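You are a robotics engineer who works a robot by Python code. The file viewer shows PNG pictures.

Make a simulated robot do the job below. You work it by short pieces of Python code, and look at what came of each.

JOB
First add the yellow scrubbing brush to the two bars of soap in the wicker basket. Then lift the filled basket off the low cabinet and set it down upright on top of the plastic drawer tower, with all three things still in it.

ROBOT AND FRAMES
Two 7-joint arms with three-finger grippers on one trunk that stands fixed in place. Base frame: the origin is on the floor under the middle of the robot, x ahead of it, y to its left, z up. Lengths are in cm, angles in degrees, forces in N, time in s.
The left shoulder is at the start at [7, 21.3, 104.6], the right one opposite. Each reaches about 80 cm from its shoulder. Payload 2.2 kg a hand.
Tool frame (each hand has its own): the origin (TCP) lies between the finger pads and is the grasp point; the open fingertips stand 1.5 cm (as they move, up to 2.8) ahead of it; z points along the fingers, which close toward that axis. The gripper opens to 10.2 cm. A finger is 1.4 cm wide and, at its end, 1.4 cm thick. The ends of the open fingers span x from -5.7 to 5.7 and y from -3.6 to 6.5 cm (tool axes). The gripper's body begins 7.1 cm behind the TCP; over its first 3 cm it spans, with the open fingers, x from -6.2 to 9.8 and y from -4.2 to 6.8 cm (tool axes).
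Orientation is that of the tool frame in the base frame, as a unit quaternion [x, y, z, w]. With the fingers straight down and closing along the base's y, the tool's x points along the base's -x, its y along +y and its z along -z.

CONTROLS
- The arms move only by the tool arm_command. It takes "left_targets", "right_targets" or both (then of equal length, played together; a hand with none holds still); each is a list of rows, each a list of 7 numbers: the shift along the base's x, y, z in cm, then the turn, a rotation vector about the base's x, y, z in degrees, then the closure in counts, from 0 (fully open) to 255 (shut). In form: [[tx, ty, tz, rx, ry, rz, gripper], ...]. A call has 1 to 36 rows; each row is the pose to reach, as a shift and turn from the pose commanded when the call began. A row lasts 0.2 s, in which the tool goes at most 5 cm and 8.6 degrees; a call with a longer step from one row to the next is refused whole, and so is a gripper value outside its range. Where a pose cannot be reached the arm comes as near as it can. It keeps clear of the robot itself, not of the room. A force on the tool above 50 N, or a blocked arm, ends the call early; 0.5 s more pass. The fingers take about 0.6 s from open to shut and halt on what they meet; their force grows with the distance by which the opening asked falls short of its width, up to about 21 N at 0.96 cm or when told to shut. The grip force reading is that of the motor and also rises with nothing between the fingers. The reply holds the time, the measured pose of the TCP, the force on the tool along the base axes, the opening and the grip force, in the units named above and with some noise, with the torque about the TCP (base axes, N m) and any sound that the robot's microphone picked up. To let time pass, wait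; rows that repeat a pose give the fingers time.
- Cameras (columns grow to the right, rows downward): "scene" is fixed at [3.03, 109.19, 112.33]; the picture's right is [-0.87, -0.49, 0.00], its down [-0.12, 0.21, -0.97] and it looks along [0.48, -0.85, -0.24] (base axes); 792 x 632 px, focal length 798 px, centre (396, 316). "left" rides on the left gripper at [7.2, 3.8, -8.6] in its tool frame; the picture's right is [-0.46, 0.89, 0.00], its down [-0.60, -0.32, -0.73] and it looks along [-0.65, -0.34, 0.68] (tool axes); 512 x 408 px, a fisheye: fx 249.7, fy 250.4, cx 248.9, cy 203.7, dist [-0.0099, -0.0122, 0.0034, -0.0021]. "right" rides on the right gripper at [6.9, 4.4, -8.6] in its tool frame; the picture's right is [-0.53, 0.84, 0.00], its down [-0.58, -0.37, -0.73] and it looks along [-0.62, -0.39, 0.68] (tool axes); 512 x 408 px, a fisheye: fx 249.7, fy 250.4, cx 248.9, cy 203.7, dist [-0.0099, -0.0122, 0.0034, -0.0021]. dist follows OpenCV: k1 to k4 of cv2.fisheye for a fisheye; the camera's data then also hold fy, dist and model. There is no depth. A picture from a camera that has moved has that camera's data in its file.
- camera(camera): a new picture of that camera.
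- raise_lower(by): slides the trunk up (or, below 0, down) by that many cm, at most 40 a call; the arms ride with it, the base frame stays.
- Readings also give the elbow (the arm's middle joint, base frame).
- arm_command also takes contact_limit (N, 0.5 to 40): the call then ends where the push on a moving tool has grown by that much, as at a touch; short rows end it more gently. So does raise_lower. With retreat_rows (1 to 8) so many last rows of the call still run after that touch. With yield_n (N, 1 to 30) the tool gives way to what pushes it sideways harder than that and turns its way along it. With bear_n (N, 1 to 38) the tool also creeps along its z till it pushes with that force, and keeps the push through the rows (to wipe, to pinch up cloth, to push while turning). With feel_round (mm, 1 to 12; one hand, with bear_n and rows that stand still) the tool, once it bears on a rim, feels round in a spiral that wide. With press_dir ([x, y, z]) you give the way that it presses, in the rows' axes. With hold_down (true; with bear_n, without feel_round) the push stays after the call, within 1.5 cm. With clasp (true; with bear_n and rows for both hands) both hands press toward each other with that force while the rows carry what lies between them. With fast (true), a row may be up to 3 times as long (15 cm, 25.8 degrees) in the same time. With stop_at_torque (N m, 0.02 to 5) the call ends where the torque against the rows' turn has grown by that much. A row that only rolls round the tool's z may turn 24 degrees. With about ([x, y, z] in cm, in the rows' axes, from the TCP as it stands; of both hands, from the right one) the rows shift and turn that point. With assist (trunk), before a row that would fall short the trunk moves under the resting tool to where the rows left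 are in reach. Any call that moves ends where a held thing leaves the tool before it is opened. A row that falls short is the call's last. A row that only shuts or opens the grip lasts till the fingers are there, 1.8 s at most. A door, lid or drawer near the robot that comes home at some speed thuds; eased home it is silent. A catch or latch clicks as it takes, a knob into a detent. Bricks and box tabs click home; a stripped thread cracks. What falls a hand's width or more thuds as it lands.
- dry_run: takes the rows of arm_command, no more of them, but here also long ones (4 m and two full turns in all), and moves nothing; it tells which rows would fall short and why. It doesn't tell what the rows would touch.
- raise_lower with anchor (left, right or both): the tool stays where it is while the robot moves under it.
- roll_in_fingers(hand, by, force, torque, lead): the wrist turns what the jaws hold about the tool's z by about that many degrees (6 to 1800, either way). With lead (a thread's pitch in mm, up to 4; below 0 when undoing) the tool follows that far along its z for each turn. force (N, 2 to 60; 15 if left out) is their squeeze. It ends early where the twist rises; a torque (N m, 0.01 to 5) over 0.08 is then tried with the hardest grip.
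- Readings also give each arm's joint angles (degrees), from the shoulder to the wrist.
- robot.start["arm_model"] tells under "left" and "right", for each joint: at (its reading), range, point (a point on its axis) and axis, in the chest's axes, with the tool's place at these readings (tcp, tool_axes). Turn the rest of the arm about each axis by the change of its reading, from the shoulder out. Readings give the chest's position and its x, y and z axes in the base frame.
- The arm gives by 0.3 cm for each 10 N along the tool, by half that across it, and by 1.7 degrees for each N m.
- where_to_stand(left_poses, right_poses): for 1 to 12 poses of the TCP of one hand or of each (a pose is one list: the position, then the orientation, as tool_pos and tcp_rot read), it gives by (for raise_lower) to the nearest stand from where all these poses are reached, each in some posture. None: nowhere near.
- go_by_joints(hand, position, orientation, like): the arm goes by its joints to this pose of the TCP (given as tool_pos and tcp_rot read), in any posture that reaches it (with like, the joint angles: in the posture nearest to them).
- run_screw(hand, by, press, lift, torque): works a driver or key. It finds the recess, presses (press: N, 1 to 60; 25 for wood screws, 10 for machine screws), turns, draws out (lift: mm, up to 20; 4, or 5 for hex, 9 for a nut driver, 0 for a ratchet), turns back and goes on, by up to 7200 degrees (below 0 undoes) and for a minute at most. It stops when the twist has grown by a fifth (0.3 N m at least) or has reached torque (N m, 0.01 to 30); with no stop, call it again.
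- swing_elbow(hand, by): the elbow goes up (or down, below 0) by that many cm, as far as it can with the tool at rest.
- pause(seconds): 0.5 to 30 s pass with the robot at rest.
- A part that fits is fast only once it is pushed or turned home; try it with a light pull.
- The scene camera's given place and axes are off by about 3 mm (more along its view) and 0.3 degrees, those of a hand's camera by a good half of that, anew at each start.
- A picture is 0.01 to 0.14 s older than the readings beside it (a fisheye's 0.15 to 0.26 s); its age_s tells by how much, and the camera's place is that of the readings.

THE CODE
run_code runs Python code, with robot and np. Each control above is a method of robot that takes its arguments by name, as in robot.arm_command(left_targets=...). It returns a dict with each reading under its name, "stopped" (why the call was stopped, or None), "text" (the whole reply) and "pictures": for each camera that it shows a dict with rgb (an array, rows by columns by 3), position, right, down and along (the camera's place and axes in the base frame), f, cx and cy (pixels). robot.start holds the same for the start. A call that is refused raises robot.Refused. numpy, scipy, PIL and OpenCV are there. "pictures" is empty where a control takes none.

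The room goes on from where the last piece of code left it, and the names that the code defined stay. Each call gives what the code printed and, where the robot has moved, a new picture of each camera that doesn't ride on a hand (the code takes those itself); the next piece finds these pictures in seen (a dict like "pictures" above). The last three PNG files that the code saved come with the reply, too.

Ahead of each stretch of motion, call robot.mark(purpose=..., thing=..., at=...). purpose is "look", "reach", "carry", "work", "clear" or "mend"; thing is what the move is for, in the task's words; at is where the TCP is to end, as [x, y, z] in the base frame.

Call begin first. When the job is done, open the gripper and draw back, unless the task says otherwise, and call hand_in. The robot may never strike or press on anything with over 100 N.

Request:
begin()

```text
The code runs in /workdir/runs/start0.
t: 0.0
left_tool_pos: [50.28, 26.18, 112.41]
left_tcp_rot: [0.0, 1.0, 0.001, -0.001]
left_force: [-0.5, -0.4, -0.2]
left_ft_torque: [-0.02, 0.0, 0.01]
left_gripper_width: 10.03
left_grasp_force: 0.0
left_joint angles: [129.2, 35.3, -100.5, 63.4, 113.7, -115.2, 30.5]
left_elbow: [27.73, 36.63, 121.05]
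right_tool_pos: [49.22, -11.32, 118.72]
right_tcp_rot: [0.0, 1.0, 0.0, 0.0]
right_force: [-0.8, 0.4, 0.1]
right_ft_torque: [-0.01, 0.04, 0.01]
right_gripper_width: 9.97
right_grasp_force: 0.0
right_joint angles: [138.3, 8.9, -113.5, 43.5, -46.5, 115.2, -145.6]
right_elbow: [28.07, -23.16, 126.6]
trunk travel left (down, up): [-58.4, 35.6]
chest position: [0.09, -0.16, 104.61]
chest axes: [[1.0, -0.0002, 0.0], [0.0002, 1.0, 0.0], [0.0, 0.0, 1.0]]
at 0 s; pictures: scene
```

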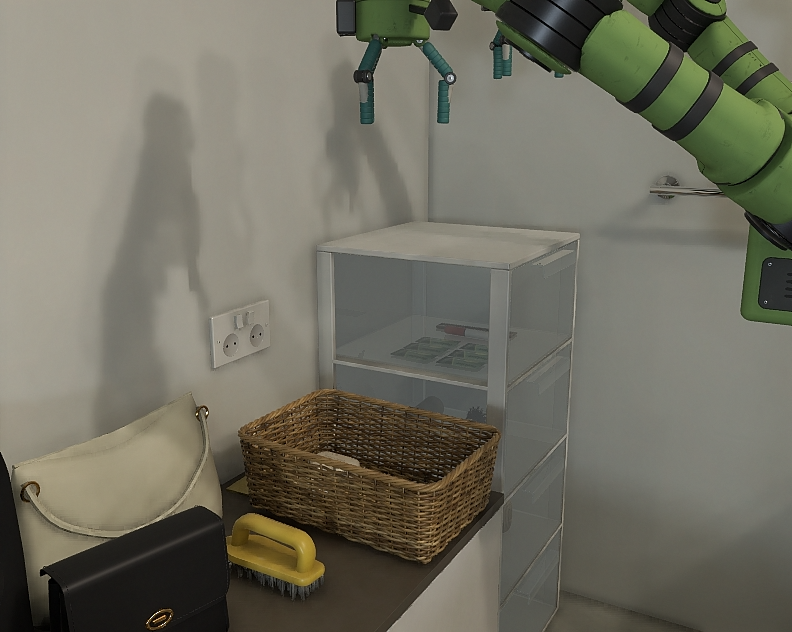

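```python
from PIL import Image
import json
print(robot.start.keys())
def save(p,name,scale=1):
    im=Image.fromarray(p['rgb'])
    if scale!=1: im=im.resize((int(im.width*scale),int(im.height*scale)),Image.LANCZOS)
    im.save(name)
P={}
for c in ['left','right','scene']:
    r=robot.camera(camera=c)
    p=r['pictures'][c]; P[c]=p
    print(c,{k:v for k,v in p.items() if k!='rgb'})
    save(p,c+'0.png',2)
print(robot.start['arm_model'])
```

```text
dict_keys(['stopped', 'text', 't', 'left_tool_pos', 'left_tcp_rot', 'left_force', 'left_ft_torque', 'left_gripper_width', 'left_grasp_force', 'left_joint angles', 'left_elbow', 'right_tool_pos', 'right_tcp_rot', 'right_force', 'right_ft_torque', 'right_gripper_width', 'right_grasp_force', 'right_joint angles', 'right_elbow', 'trunk travel left (down, up)', 'chest position', 'chest axes', 'pictures', 'arm_model'])
left {'position': array([ 43.1 ,  29.96, 120.85]), 'right': array([ 4.655e-01,  8.850e-01, -5.000e-04]), 'down': array([ 0.6033, -0.3168,  0.7319]), 'along': array([ 0.6476, -0.341 , -0.6814]), 'f': 249.7, 'cx': 248.9, 'cy': 203.7, 'fy': 250.4, 'dist': array([-0.0099, -0.0122,  0.0034, -0.0021]), 'model': 'fisheye', 'age_s': 0.2}
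right {'position': array([ 42.18,  -6.93, 127.34]), 'right': array([5.340e-01, 8.455e-01, 1.000e-04]), 'down': array([ 0.5766, -0.3643,  0.7313]), 'along': array([ 0.6184, -0.3904, -0.6821]), 'f': 249.7, 'cx': 248.9, 'cy': 203.7, 'fy': 250.4, 'dist': array([-0.0099, -0.0122,  0.0034, -0.0021]), 'model': 'fisheye', 'age_s': 0.19}
scene {'position': array([  3.03, 109.19, 112.33]), 'right': array([-0.8714, -0.4906,  0.    ]), 'down': array([-0.119 ,  0.2114, -0.9701]), 'along': array([ 0.4759, -0.8454, -0.2426]), 'f': 798.5, 'cx': 396.0, 'cy': 316.0, 'age_s': 0.037}
{'left': {'at': [129.17, 35.3, -100.52, 63.41, 113.71, -115.17, 30.52], 'range': [[-66.0, 170.0], [-23.0, 147.0], [-147.0, 147.0], [2.0, 144.0], [-164.0, 164.0], [-115.0, 115.0], [-172.0, 172.0]], 'point': [[7.0, 14.62, 0.0], [7.0, 21.33, 0.0], [12.73, 26.56, 4.66], [27.68, 36.45, 16.17], [35.54, 34.88, 21.0], [50.31, 26.19, 29.05], [50.31, 26.19, 23.55]], 'axis': [[0.0, -1.0, 0.0], [-0.6317, 0.0, 0.7752], [-0.6327, -0.5779, -0.5155], [0.5393, 0.149, -0.8288], [-0.7802, 0.4589, -0.4251], [-0.5071, -0.8619, 0.0004], [0.0003, 0.0002, 1.0]], 'slides': [False, False, False, False, False, False, False], 'tcp': [50.3, 26.19, 7.7], 'tool_axes': [[-1.0, -0.0008, 0.0003], [-0.0008, 1.0, -0.0002], [-0.0003, -0.0002, -1.0]]}, 'right': {'at': [138.29, 8.94, -113.52, 43.46, -46.5, 115.16, -145.64], 'range': [[-66.0, 170.0], [-23.0, 147.0], [-147.0, 147.0], [2.0, 144.0], [-164.0, 164.0], [-115.0, 115.0], [-172.0, 172.0]], 'point': [[7.0, -14.62, 0.0], [7.0, -21.33, 0.0], [12.95, -22.73, 6.67], [27.95, -23.41, 21.78], [35.09, -21.06, 27.37], [49.24, -11.4, 35.43], [49.24, -11.4, 29.93]], 'axis': [[0.0, -1.0, 0.0], [0.7465, 0.0, -0.6654], [0.6573, -0.1554, 0.7374], [-0.6432, 0.3943, 0.6564], [0.7472, 0.5103, 0.4257], [-0.564,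 0.8258, 0.0001], [0.0005, 0.0004, -1.0]], 'slides': [False, False, False, False, False, False, False], 'tcp': [49.25, -11.39, 14.08], 'tool_axes': [[-1.0, 0.0005, -0.0005], [0.0005, 1.0, 0.0004], [0.0005, 0.0004, -1.0]]}}
at 0 s; pictures: left0.png, right0.png, scene0.png
```

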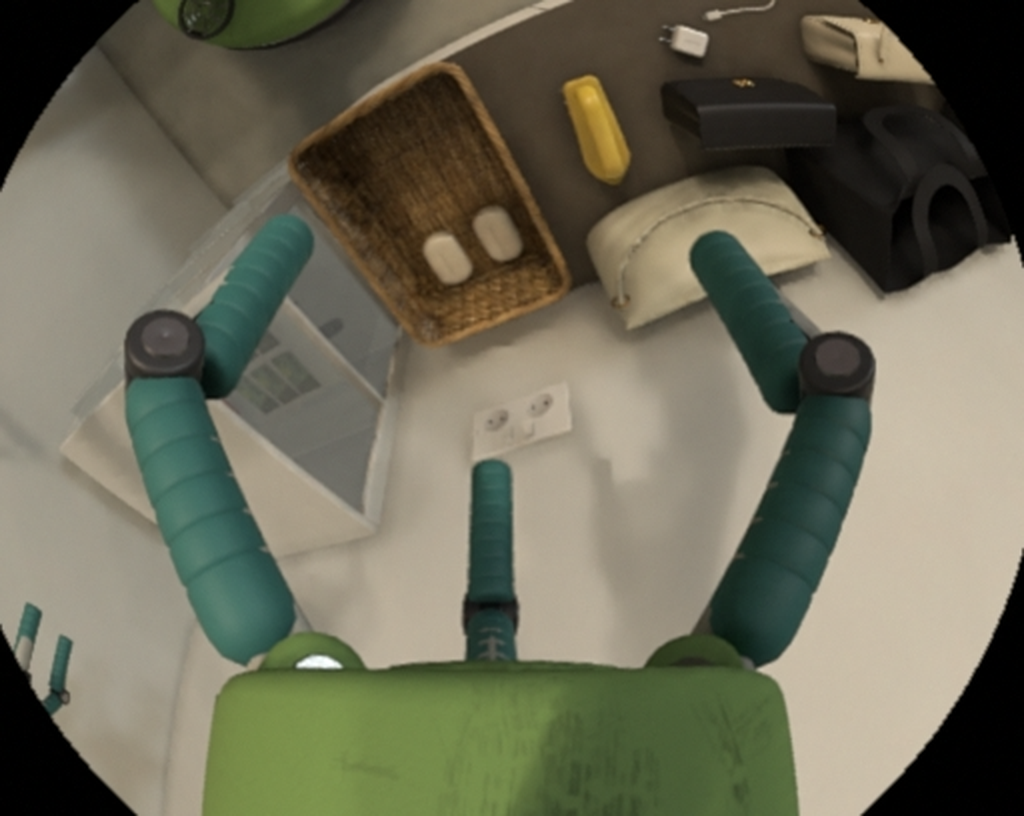

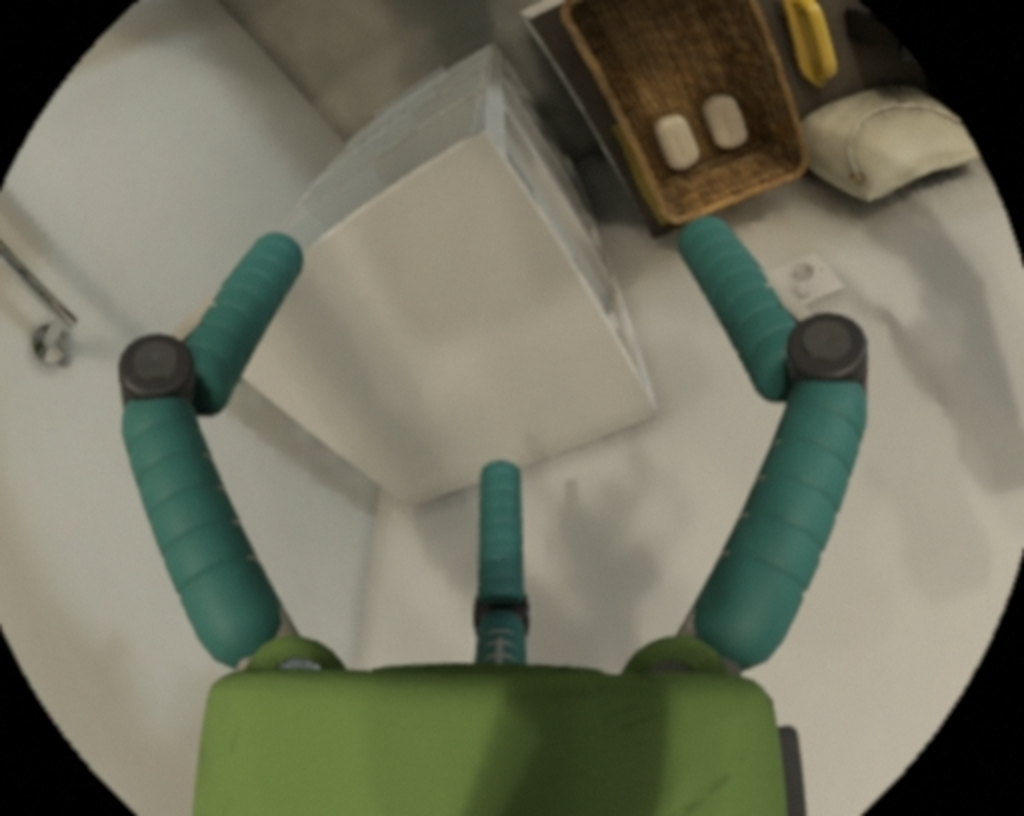

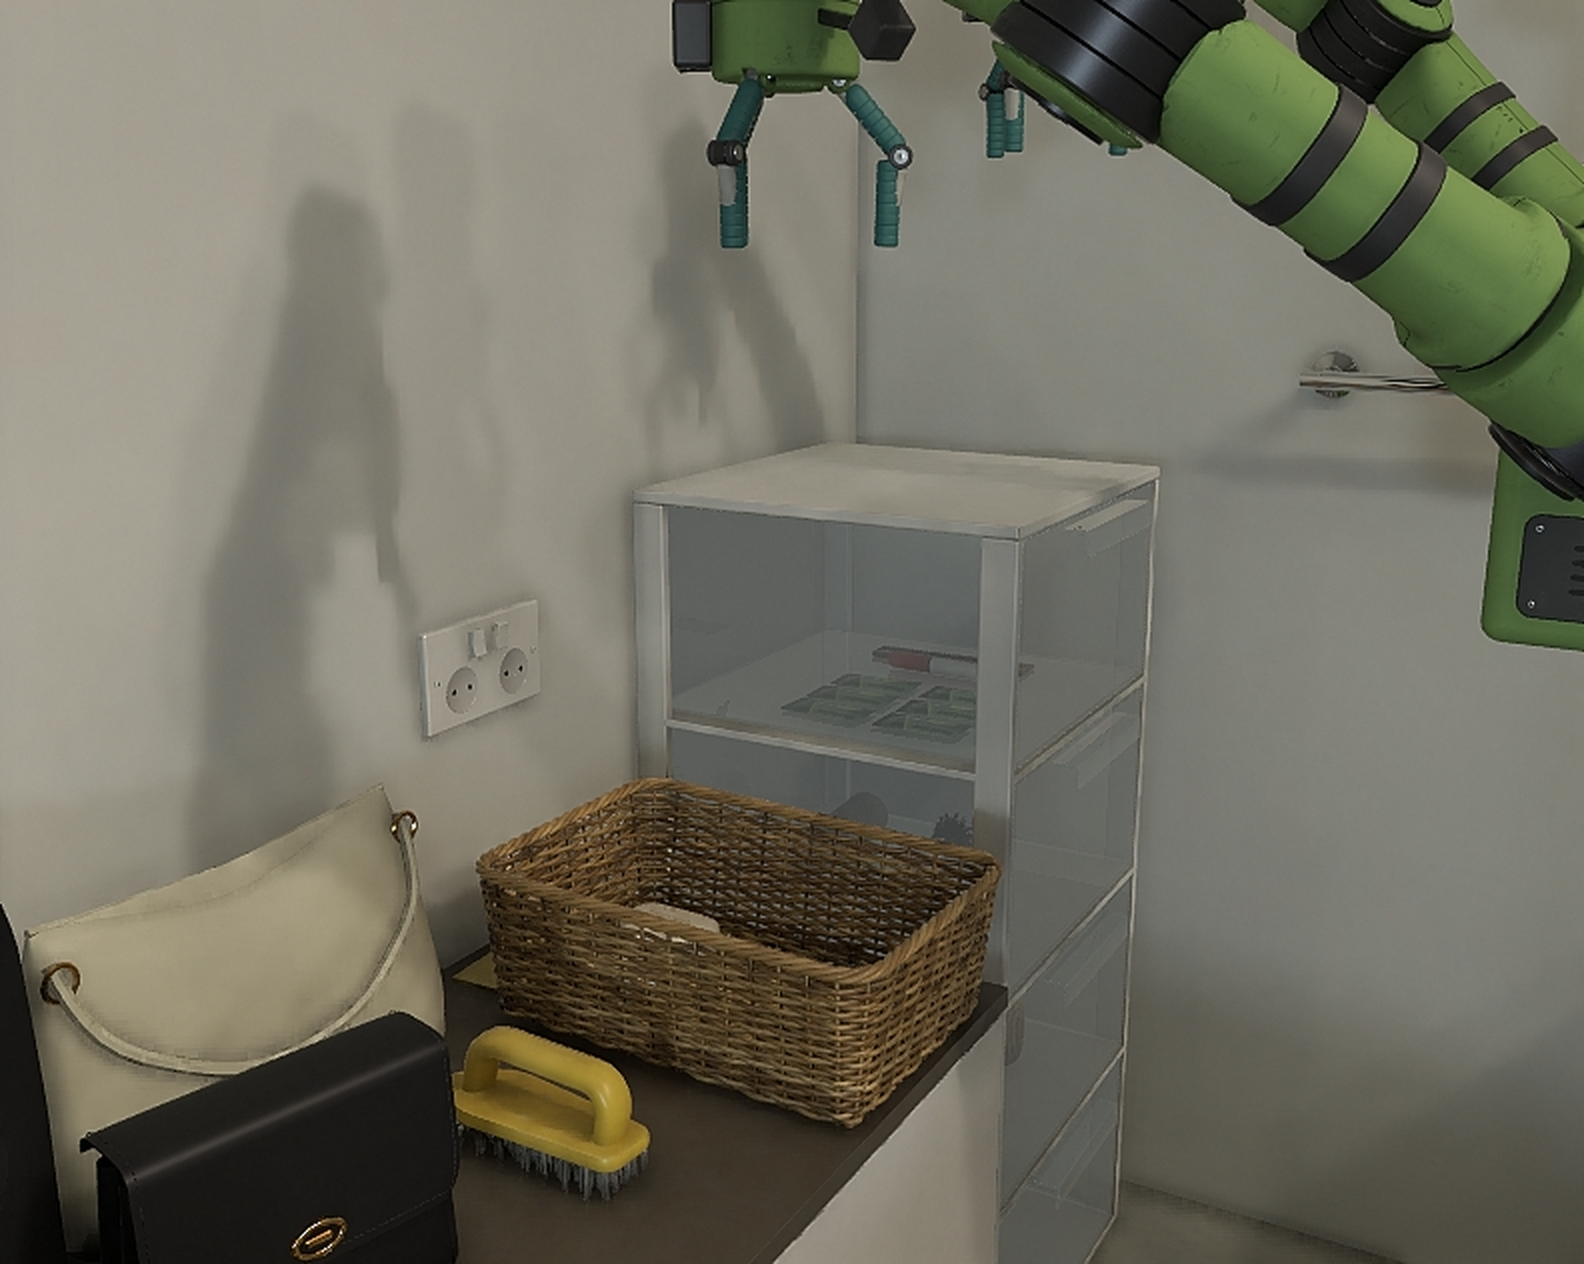

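```python
import cv2
from scipy.spatial.transform import Rotation as R
def ray(p,u,v):
    if p.get('model')=='fisheye':
        K=np.array([[p['f'],0,p['cx']],[0,p['fy'],p['cy']],[0,0,1.]])
        xd=(u-p['cx'])/p['f']; yd=(v-p['cy'])/p['fy']
        rd=np.hypot(xd,yd); th=rd; k=p['dist']
        for _ in range(20):
            th=rd/(1+k[0]*th**2+k[1]*th**4+k[2]*th**6+k[3]*th**8)
        d=np.array([np.sin(th)*xd/max(rd,1e-9),np.sin(th)*yd/max(rd,1e-9),np.cos(th)])
    else:
        d=np.array([(u-p['cx'])/p['f'],(v-p['cy'])/p['f'],1.])
    w=d[0]*np.array(p['right'])+d[1]*np.array(p['down'])+d[2]*np.array(p['along'])
    return np.array(p['position'],float),w/np.linalg.norm(w)
def proj(p,X):
    X=np.array(X,float)-p['position']
    x,y,z=X@p['right'],X@p['down'],X@p['along']
    if p.get('model')=='fisheye':
        r=np.hypot(x,y); th=np.arctan2(r,z); k=p['dist']
        td=th*(1+k[0]*th**2+k[1]*th**4+k[2]*th**6+k[3]*th**8)
        return np.array([p['cx']+p['f']*td*x/r,p['cy']+p['fy']*td*y/r]).T
    return np.array([p['cx']+p['f']*x/z,p['cy']+p['f']*y/z]).T
def tri(obs):
    A=np.zeros((3,3));b=np.zeros(3)
    for p,u,v in obs:
        o,d=ray(p,u,v); M=np.eye(3)-np.outer(d,d); A+=M;b+=M@o
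    X=np.linalg.solve(A,b)
    return X.round(2),[ (proj(p,X)-[u,v]).round(1).tolist() for p,u,v in obs]
def onz(p,u,v,z):
    o,d=ray(p,u,v); return (o+d*(z-o[2])/d[2]).round(2)
from PIL import ImageDraw
def crop(p,box,name,s=4,grid=20,pts=None,gain=1):
    x0,y0,x1,y1=box
    a=p['rgb']
    if gain!=1: a=(255*(a/255.)**(1/gain)).astype(np.uint8)
    im=Image.fromarray(a).crop(box).resize(((x1-x0)*s,(y1-y0)*s),Image.BICUBIC)
    d=ImageDraw.Draw(im)
    if grid:
        for x in range(-(-x0//grid)*grid,x1,grid):
            X=(x+.5-x0)*s; d.line([(X,0),(X,8)],fill=(0,255,255)); d.text((X+2,8),str(x),fill=(0,255,255))
            for y in range(-(-y0//grid)*grid,y1,grid):
                Y=(y+.5-y0)*s; d.ellipse([X-1,Y-1,X+1,Y+1],fill=(0,255,255))
        for y in range(-(-y0//grid)*grid,y1,grid):
            Y=(y+.5-y0)*s; d.line([(0,Y),(8,Y)],fill=(0,255,255)); d.text((10,Y-4),str(y),fill=(0,255,255))
    if pts is not None:
        for X in pts:
            u,v=proj(p,X); X_,Y_=(u+.5-x0)*s,(v+.5-y0)*s
            d.ellipse([X_-2,Y_-2,X_+2,Y_+2],fill=(255,0,0))
    im.save(name)
crop(P['scene'],(200,370,520,620),'a.png',4,gain=1.4)
crop(P['left'],(130,15,340,190),'b.png',6,gain=1.4)
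crop(P['right'],(240,0,440,140),'c.png',6,gain=1.4)
```

```text
at 0 s; pictures: a.png, b.png, c.png
```

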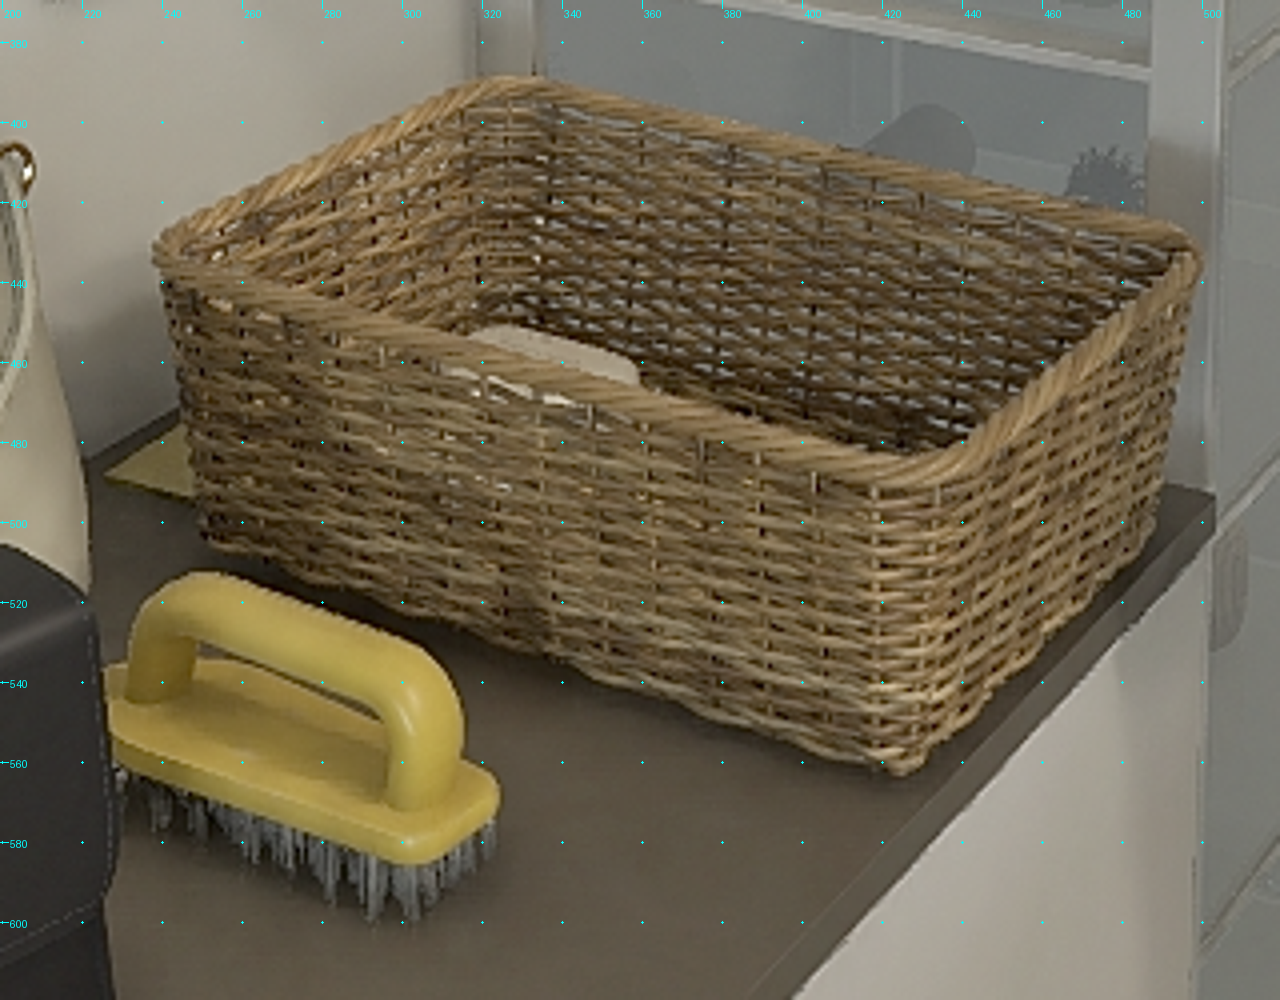

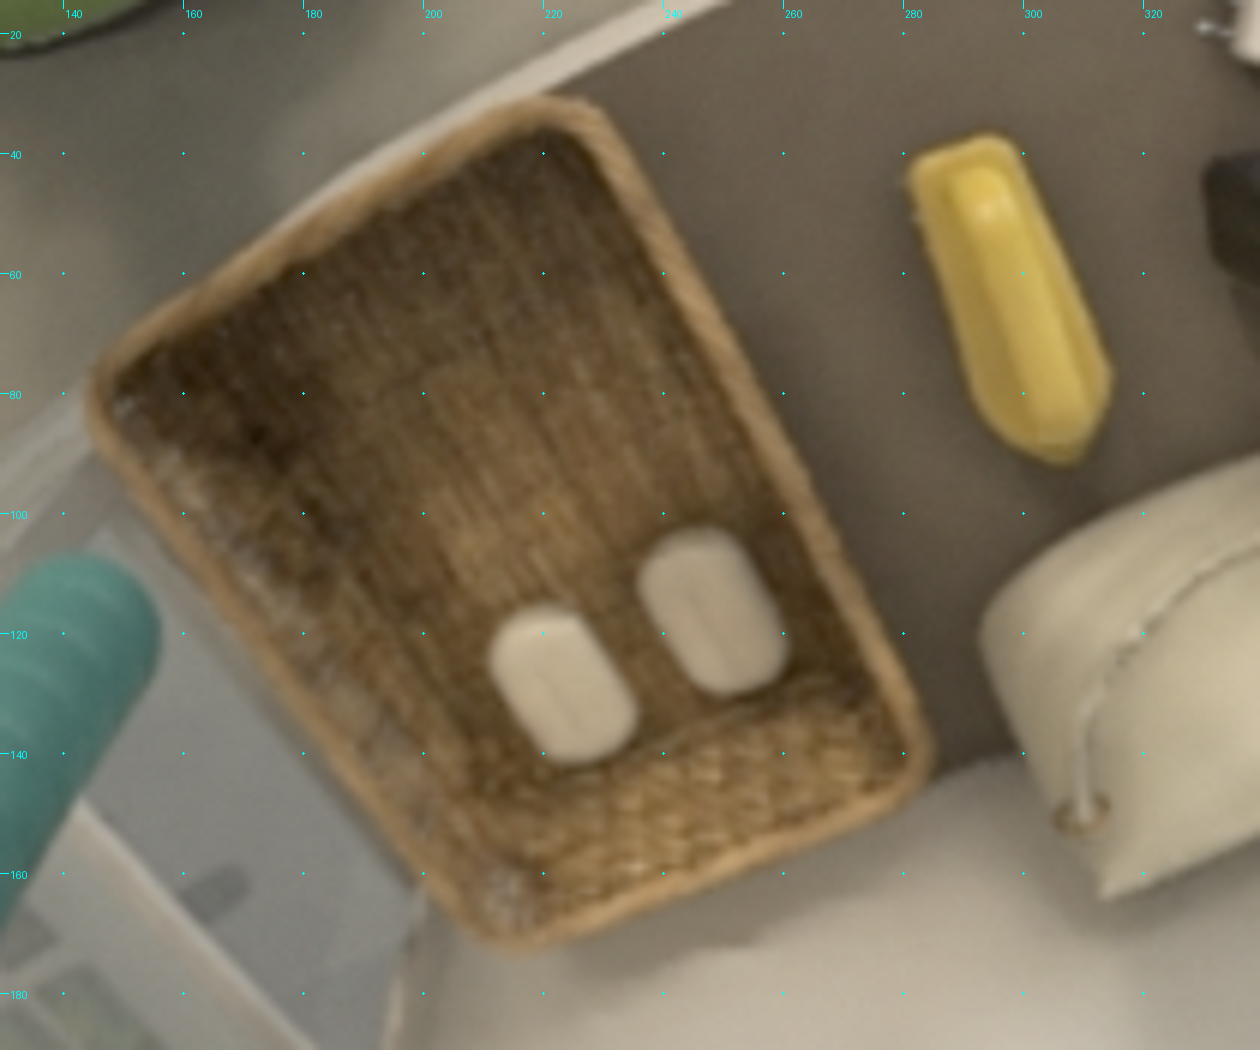

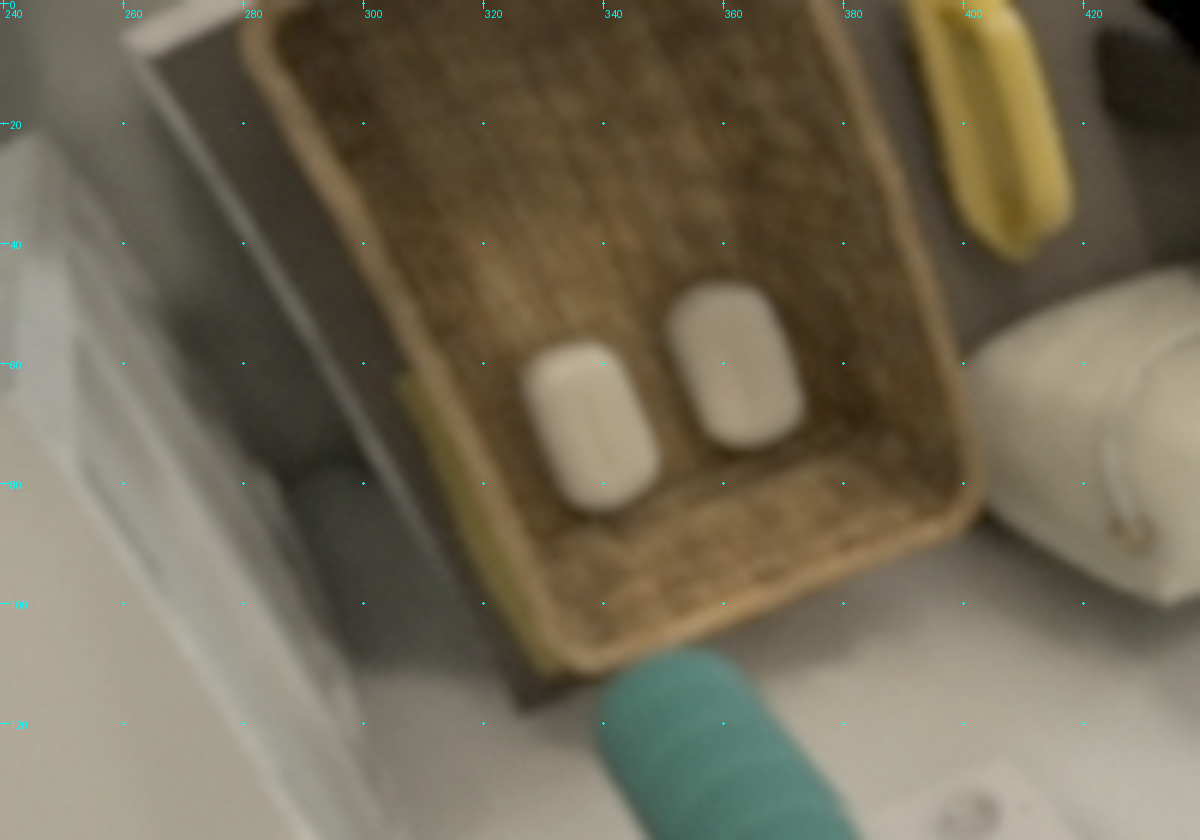

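```python
S,L,Rr=P['scene'],P['left'],P['right']
print('rim near-left',tri([(S,428,486),(L,224,33)]))
print('rim near-right',tri([(S,496,430),(L,146,80),(Rr,282,6)]))
print('rim far-left',tri([(S,241,432),(L,282,141),(Rr,401,83)]))
print('rim far-right',tri([(S,325,391),(L,214,170),(Rr,336,110)]))
print('soap R',tri([(L,223,128),(Rr,338,70)]))
print('soap L',tri([(L,248,116),(Rr,362,60)]))
print('cab corner near right',tri([(S,503,492),(Rr,261,6)]))
print('brush handle ends',tri([(S,303,540),(L,294,47)]),tri([(S,247,516),(L,308,82),(Rr,414,33)]))
print('tower near left',tri([(S,509.5,264.5),(Rr,242,66)]))
print('tower far left',tri([(S,317,246),(Rr,327.5,204.5),(L,188,263.5)]))
print('tower near right',tri([(S,579.5,233),(L,31,225)]))
print('tower far right',tri([(S,413,222),(Rr,205,252)]))
crop(S,(300,200,600,300),'a.png',4,gain=1.0)
crop(Rr,(80,40,350,270),'b.png',5,gain=1.0)
crop(L,(20,120,220,290),'c.png',6,gain=1.0)
```

```text
rim near-left (array([47.29, 21.78, 64.46]), [[0.3, -0.0], [0.1, 0.1]])
rim near-right (array([46.98, -0.7 , 64.2 ]), [[-0.6, 2.0], [-1.5, 2.0], [0.9, -1.4]])
rim far-left (array([79.58, 20.81, 64.85]), [[3.0, 2.9], [0.3, 2.3], [1.0, -0.3]])
rim far-right (array([79.39, -1.1 , 64.82]), [[0.7, 2.5], [-1.2, 2.0], [1.3, -0.7]])
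soap R (array([72.92,  5.37, 54.37]), [[0.0, 0.0], [0.0, -0.0]])
soap L (array([72.89, 13.98, 54.44]), [[0.1, 0.1], [-0.1, -0.1]])
cab corner near right (array([46.06, -4.73, 52.29]), [[4.8, 0.6], [2.3, 1.6]])
brush handle ends (array([58.55, 34.23, 59.43]), [[2.7, 0.6], [1.1, 0.9]]) (array([68.58, 33.3 , 59.45]), [[2.2, 2.6], [-0.9, 1.2], [1.5, 0.2]])
tower near left (array([ 50.59, -13.52,  88.55]), [[-0.2, -0.0], [-0.1, -0.1]])
tower far left (array([ 88.62, -13.33,  88.  ]), [[2.1, 3.6], [1.8, 0.6], [-0.5, 1.9]])
tower near right (array([ 50.65, -50.66,  88.75]), [[-3.2, 2.0], [-2.0, 0.2]])
tower far right (array([ 88.44, -51.16,  88.75]), [[1.6, 1.0], [1.0, 1.0]])
at 0 s; pictures: a.png, b.png, c.png
```

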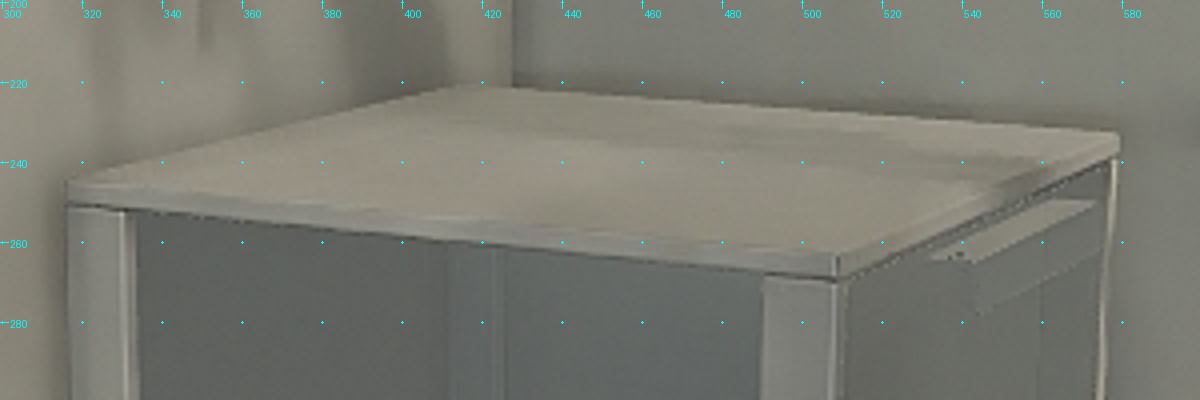

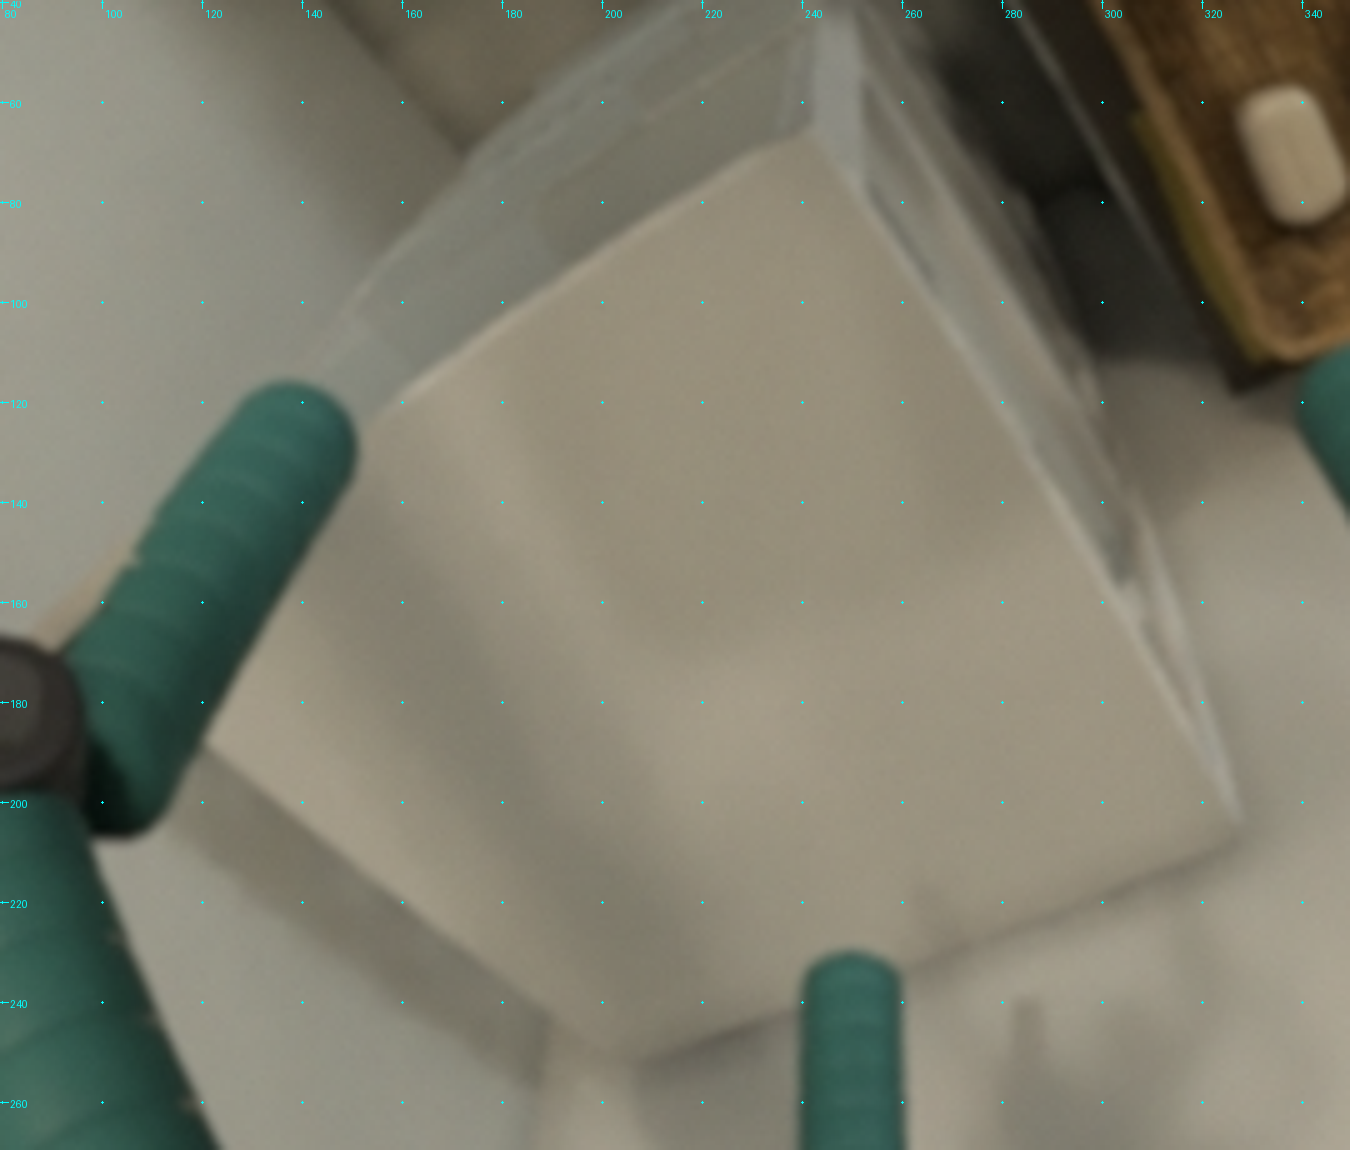

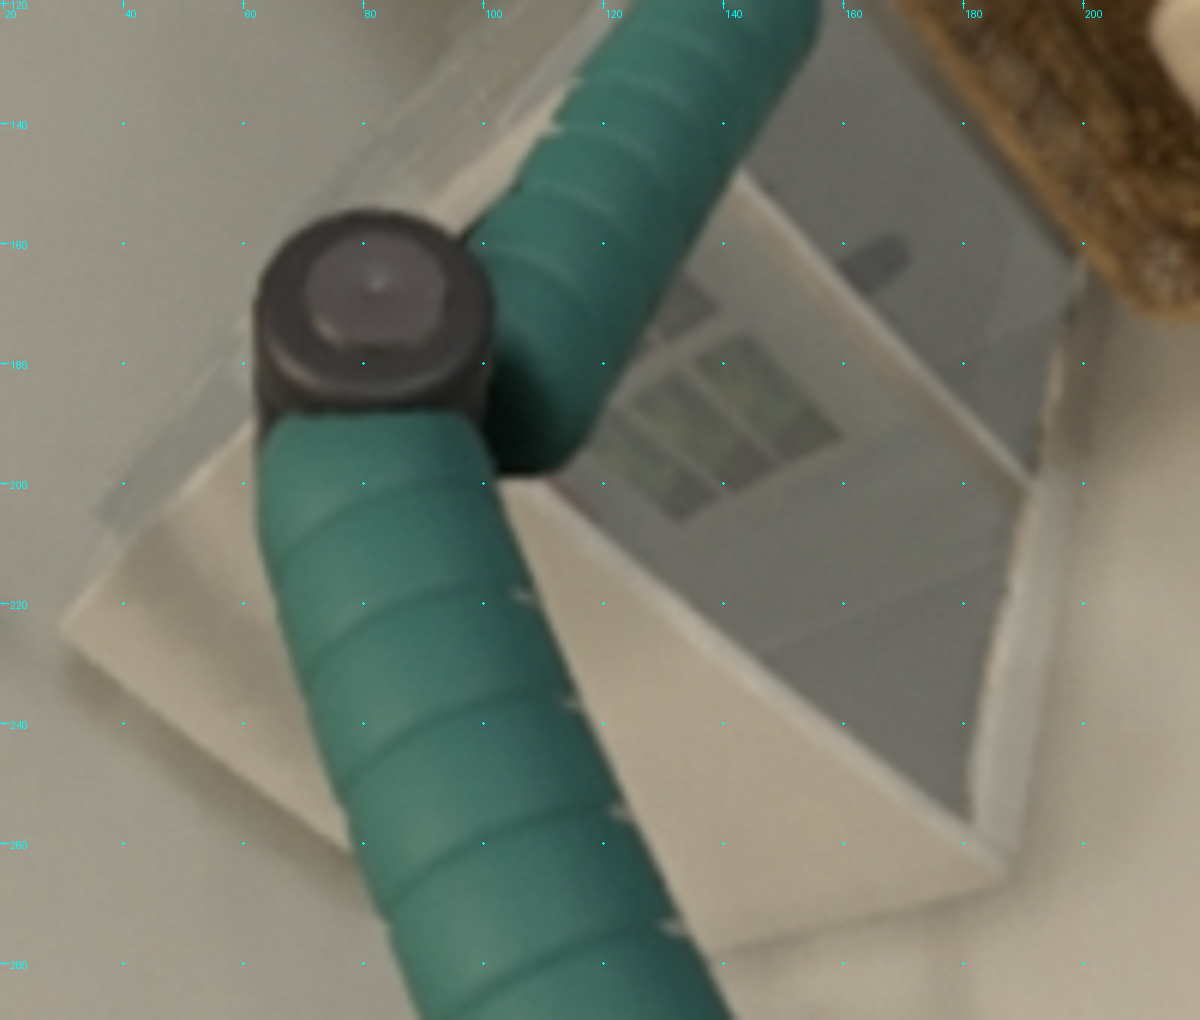

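```python
def ortho(p,z,xr,yr,name,s=20,gain=1.4,pts=None):
    xs=np.arange(xr[1],xr[0],-1/s); ys=np.arange(yr[1],yr[0],-1/s)
    Xg,Yg=np.meshgrid(xs,ys,indexing='ij')
    uv=proj(p,np.stack([Xg.ravel(),Yg.ravel(),np.full(Xg.size,z)],1)).reshape(*Xg.shape,2).astype(np.float32)
    a=cv2.remap(p['rgb'],uv[...,0],uv[...,1],cv2.INTER_CUBIC)
    a=(255*(a/255.)**(1/gain)).astype(np.uint8)
    im=Image.fromarray(a); d=ImageDraw.Draw(im)
    for x in range(-(-xr[0]//5)*5,xr[1],5):
        d.text((2,(xr[1]-x)*s-5),str(x),fill=(0,255,255))
        for y in range(-(-yr[0]//5)*5,yr[1],5):
            X,Y=(yr[1]-y)*s,(xr[1]-x)*s; d.line([X-3,Y,X+3,Y],fill=(0,255,255)); d.line([X,Y-3,X,Y+3],fill=(0,255,255))
    for y in range(-(-yr[0]//5)*5,yr[1],5): d.text(((yr[1]-y)*s-5,2),str(y),fill=(0,255,255))
    if pts is not None:
        for q in pts:
            X,Y=(yr[1]-q[1])*s,(xr[1]-q[0])*s; d.ellipse([X-2,Y-2,X+2,Y+2],fill=(255,0,0))
    if name: im.save(name)
    return im
ortho(L,64.5,(40,92),(-10,62),'a.png',s=16)
ortho(Rr,64.5,(40,92),(-10,62),'b.png',s=16)
ortho(S,52,(40,92),(-10,62),'c.png',s=16)
print('cream bag top corner',tri([(S,191,393),(L,313,164),(Rr,434,99)]))
print('cream ring',tri([(S,202,412),(L,309.5,150),(Rr,427.5,88)]))
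print('black purse top right',tri([(S,200,507),(L,352,73)]))
print('socket',tri([(S,230.5,344.5),(L,270.5,202.5),(Rr,401,137)]))
AM=robot.start['arm_model']
def fk(hand,q,chest=(0.09,-0.16,104.61)):
    m=AM[hand]; Rm=np.eye(3); t=np.zeros(3); pts=[]
    for i in range(7):
        p=np.array(m['point'][i]); a=np.array(m['axis'][i]); a=a/np.linalg.norm(a)
        pts.append(Rm@p+t+chest)
        Ri=R.from_rotvec(a*np.radians(q[i]-m['at'][i])).as_matrix()
        t=t+Rm@(p-Ri@p); Rm=Rm@Ri
    return Rm@np.array(m['tcp'])+t+chest, Rm@np.array(m['tool_axes']).T, np.array(pts)
for e in [2,10,20,30,40,50,60]:
    q=list(AM['left']['at']); q[3]=e
    _,_,pts=fk('left',q); print(e,np.linalg.norm(pts[5]-pts[1]).round(2))
R0=R.from_quat([0,1,0,0])
def ori(tilt,roll,lean=0,yaw=0):
    # tilt: fingers swing forward; roll about tool z; lean>0: wrist toward +y
    return R.from_euler('z',yaw,degrees=True)*R.from_euler('x',-lean,degrees=True)*R.from_euler('y',-tilt,degrees=True)*R0*R.from_euler('z',roll,degrees=True)
print(ori(45,120,6).as_matrix().round(2))
rv=(ori(25,120)*R0.inv()).as_rotvec(degrees=True)
r=robot.dry_run(left_targets=[[9,7.5,-43,*rv,100],[13.2,7.6,-53,*rv,100]])
print(r)
```

```text
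cream bag top corner (array([83.69, 26.84, 72.63]), [[2.1, 1.1], [0.8, 0.2], [0.3, 0.7]])
cream ring (array([81.45, 27.03, 69.91]), [[2.8, 2.6], [0.2, 1.0], [1.1, 0.6]])
black purse top right (array([67.11, 43.88, 66.37]), [[-0.2, -0.1], [-0.1, -0.1]])
socket (array([88.7 , 12.37, 75.63]), [[0.7, 1.5], [-0.3, 1.2], [0.5, -0.3]])
2 58.09
10 58.28
20 58.12
30 57.51
40 56.47
50 55.0
60 53.11
[[ 0.35  0.61  0.71]
 [ 0.9  -0.43 -0.07]
 [ 0.26  0.66 -0.7 ]]
{'stopped': None, 'text': 'every row is in reach', 'every row is in reach': '', 'pictures': {}}
at 0 s; pictures: scene, a.png, b.png, c.png
```

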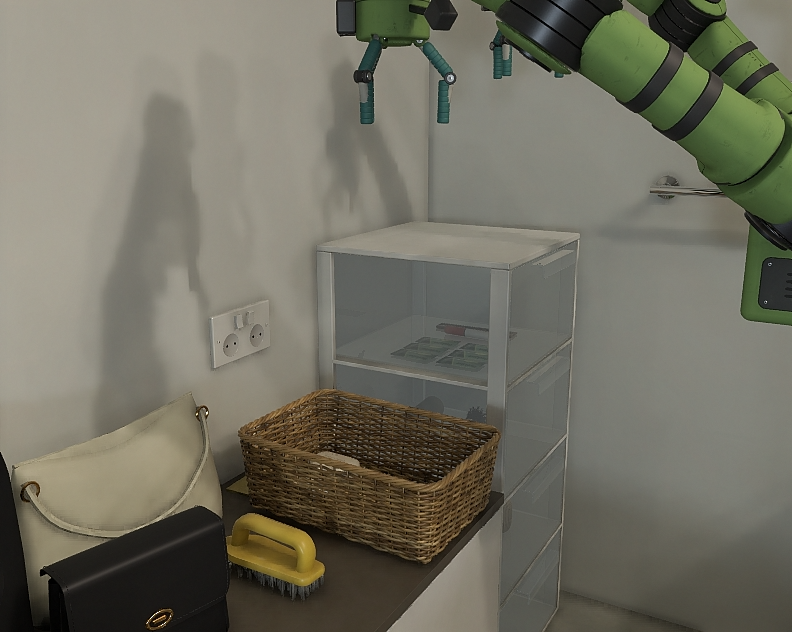

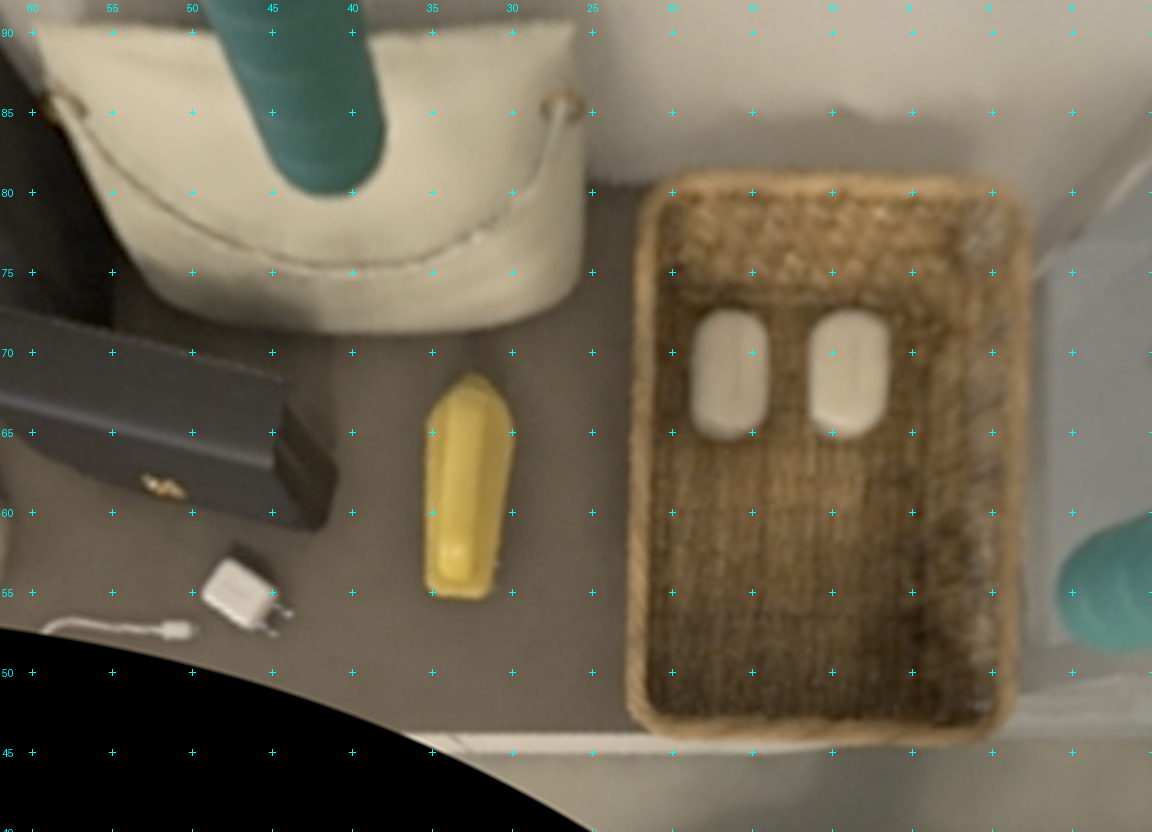

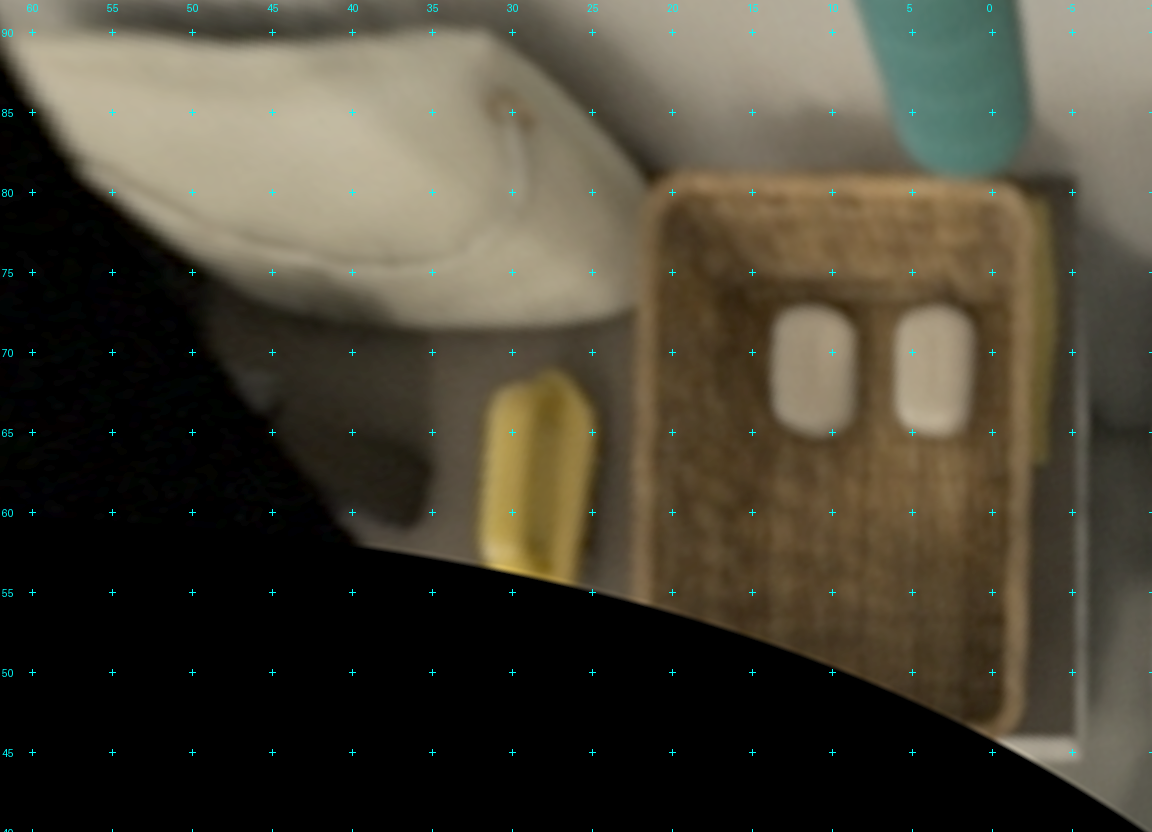

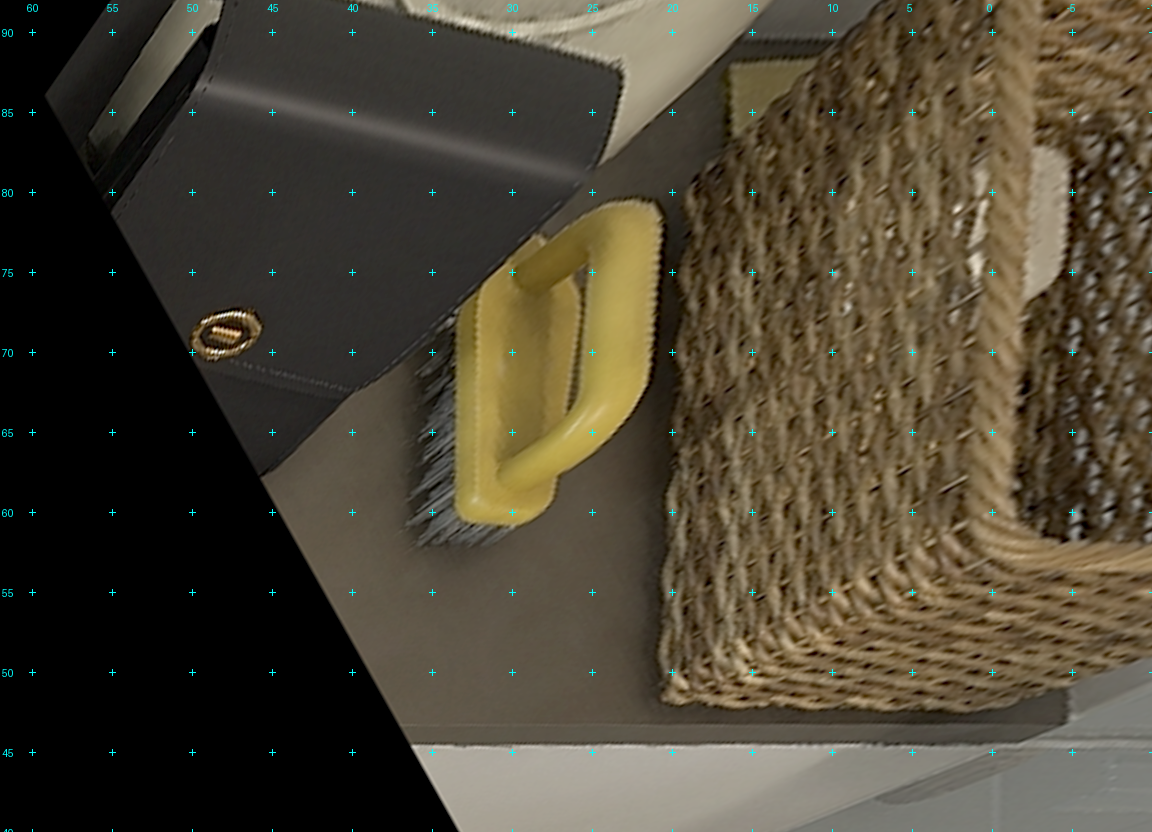

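```python
def pose(p,o): return [*map(float,p),*map(float,o.as_quat())]
oB=ori(15,120,0,-4.5)
print('brush',robot.where_to_stand(left_poses=[pose([63.8,33.3,59.8],oB),pose([58.5,9.7,60.5],ori(15,120,0,-1.3)),pose([63,33,77],oB)])['text'])
oL=ori(43,120,5,-1.3); oR=ori(43,60,-3,-1.3)
print('pick',robot.where_to_stand(left_poses=[pose([58,21.6,63.8],oL)],right_poses=[pose([70,-1.3,63.8],oR)])['text'])
for cx,cy,yaw in [(68.5,-29,-1.3),(68.5,-30,-5),(69,-31,-6)]:
    Rz=R.from_euler('z',yaw+1.3,degrees=True); c0=np.array([63.5,10.2,0]); c1=np.array([cx,cy,36.5])
    pl=Rz.apply(np.array([58,21.6,63.8])-c0)+c1; pr=Rz.apply(np.array([70,-1.3,63.8])-c0)+c1
    wl=pl-21.35*(Rz*oL).apply([0,0,1]); wr=pr-21.35*(Rz*oR).apply([0,0,1])
    print(cx,cy,yaw,np.linalg.norm((wl-[7.09,21.17,0])[:2]),np.linalg.norm((wr-[7.09,-21.49,0])[:2]),wl,wr)
    print(robot.where_to_stand(left_poses=[pose(pl,Rz*oL)],right_poses=[pose(pr,Rz*oR)])['text'])
# brush side profile on its vertical mid plane
def vplane(p,p0,dirv,ur,zr,name,s=50,gain=1.4):
    us=np.arange(ur[0],ur[1],1/s); zs=np.arange(zr[1],zr[0],-1/s)
    Z,U=np.meshgrid(zs,us,indexing='ij')
    X=np.stack([p0[0]+U.ravel()*dirv[0],p0[1]+U.ravel()*dirv[1],Z.ravel()],1)
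    uv=proj(p,X).reshape(*Z.shape,2).astype(np.float32)
    a=cv2.remap(p['rgb'],uv[...,0],uv[...,1],cv2.INTER_CUBIC); a=(255*(a/255.)**(1/gain)).astype(np.uint8)
    im=Image.fromarray(a); d=ImageDraw.Draw(im)
    for u in range(ur[0],ur[1]):
        d.text(((u-ur[0])*s-3,2),str(u),fill=(0,255,255))
        for z in range(zr[0],zr[1]):
            X_,Y_=(u-ur[0])*s,(zr[1]-z)*s; d.ellipse([X_-1,Y_-1,X_+1,Y_+1],fill=(0,255,255))
    for z in range(zr[0],zr[1]): d.text((2,(zr[1]-z)*s-5),str(z),fill=(0,255,255))
    im.save(name)
vplane(S,(63.8,33.75),(np.cos(np.radians(-4.5)),np.sin(np.radians(-4.5))),(-10,11),(49,64),'a.png')
ims=[ortho(p,59.4,(52,76),(26,42),None,s=25) for p in (S,L,Rr)]
Image.fromarray(np.hstack([np.array(i) for i in ims])).save('b.png')
```

```text
brush by: -20.0
pick by: -20.0
68.5 -29 -1.3 55.56521664993634 56.786375948014204 [ 48.47395764 -15.90912285 115.85498402] [ 60.42454282 -40.98664163 115.89300253]
by: None
68.5 -30 -5 56.05417463631758 56.235699216717514 [ 49.36048407 -15.6440825  115.85498402] [ 59.66784951 -41.440529   115.89300253]
by: None
69 -31 -6 57.06117757684145 56.8213156803474 [ 50.11394442 -16.31223836 115.85498402] [ 59.96952992 -42.28464428 115.89300253]
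by: None
at 0 s; pictures: scene, a.png, b.png
```

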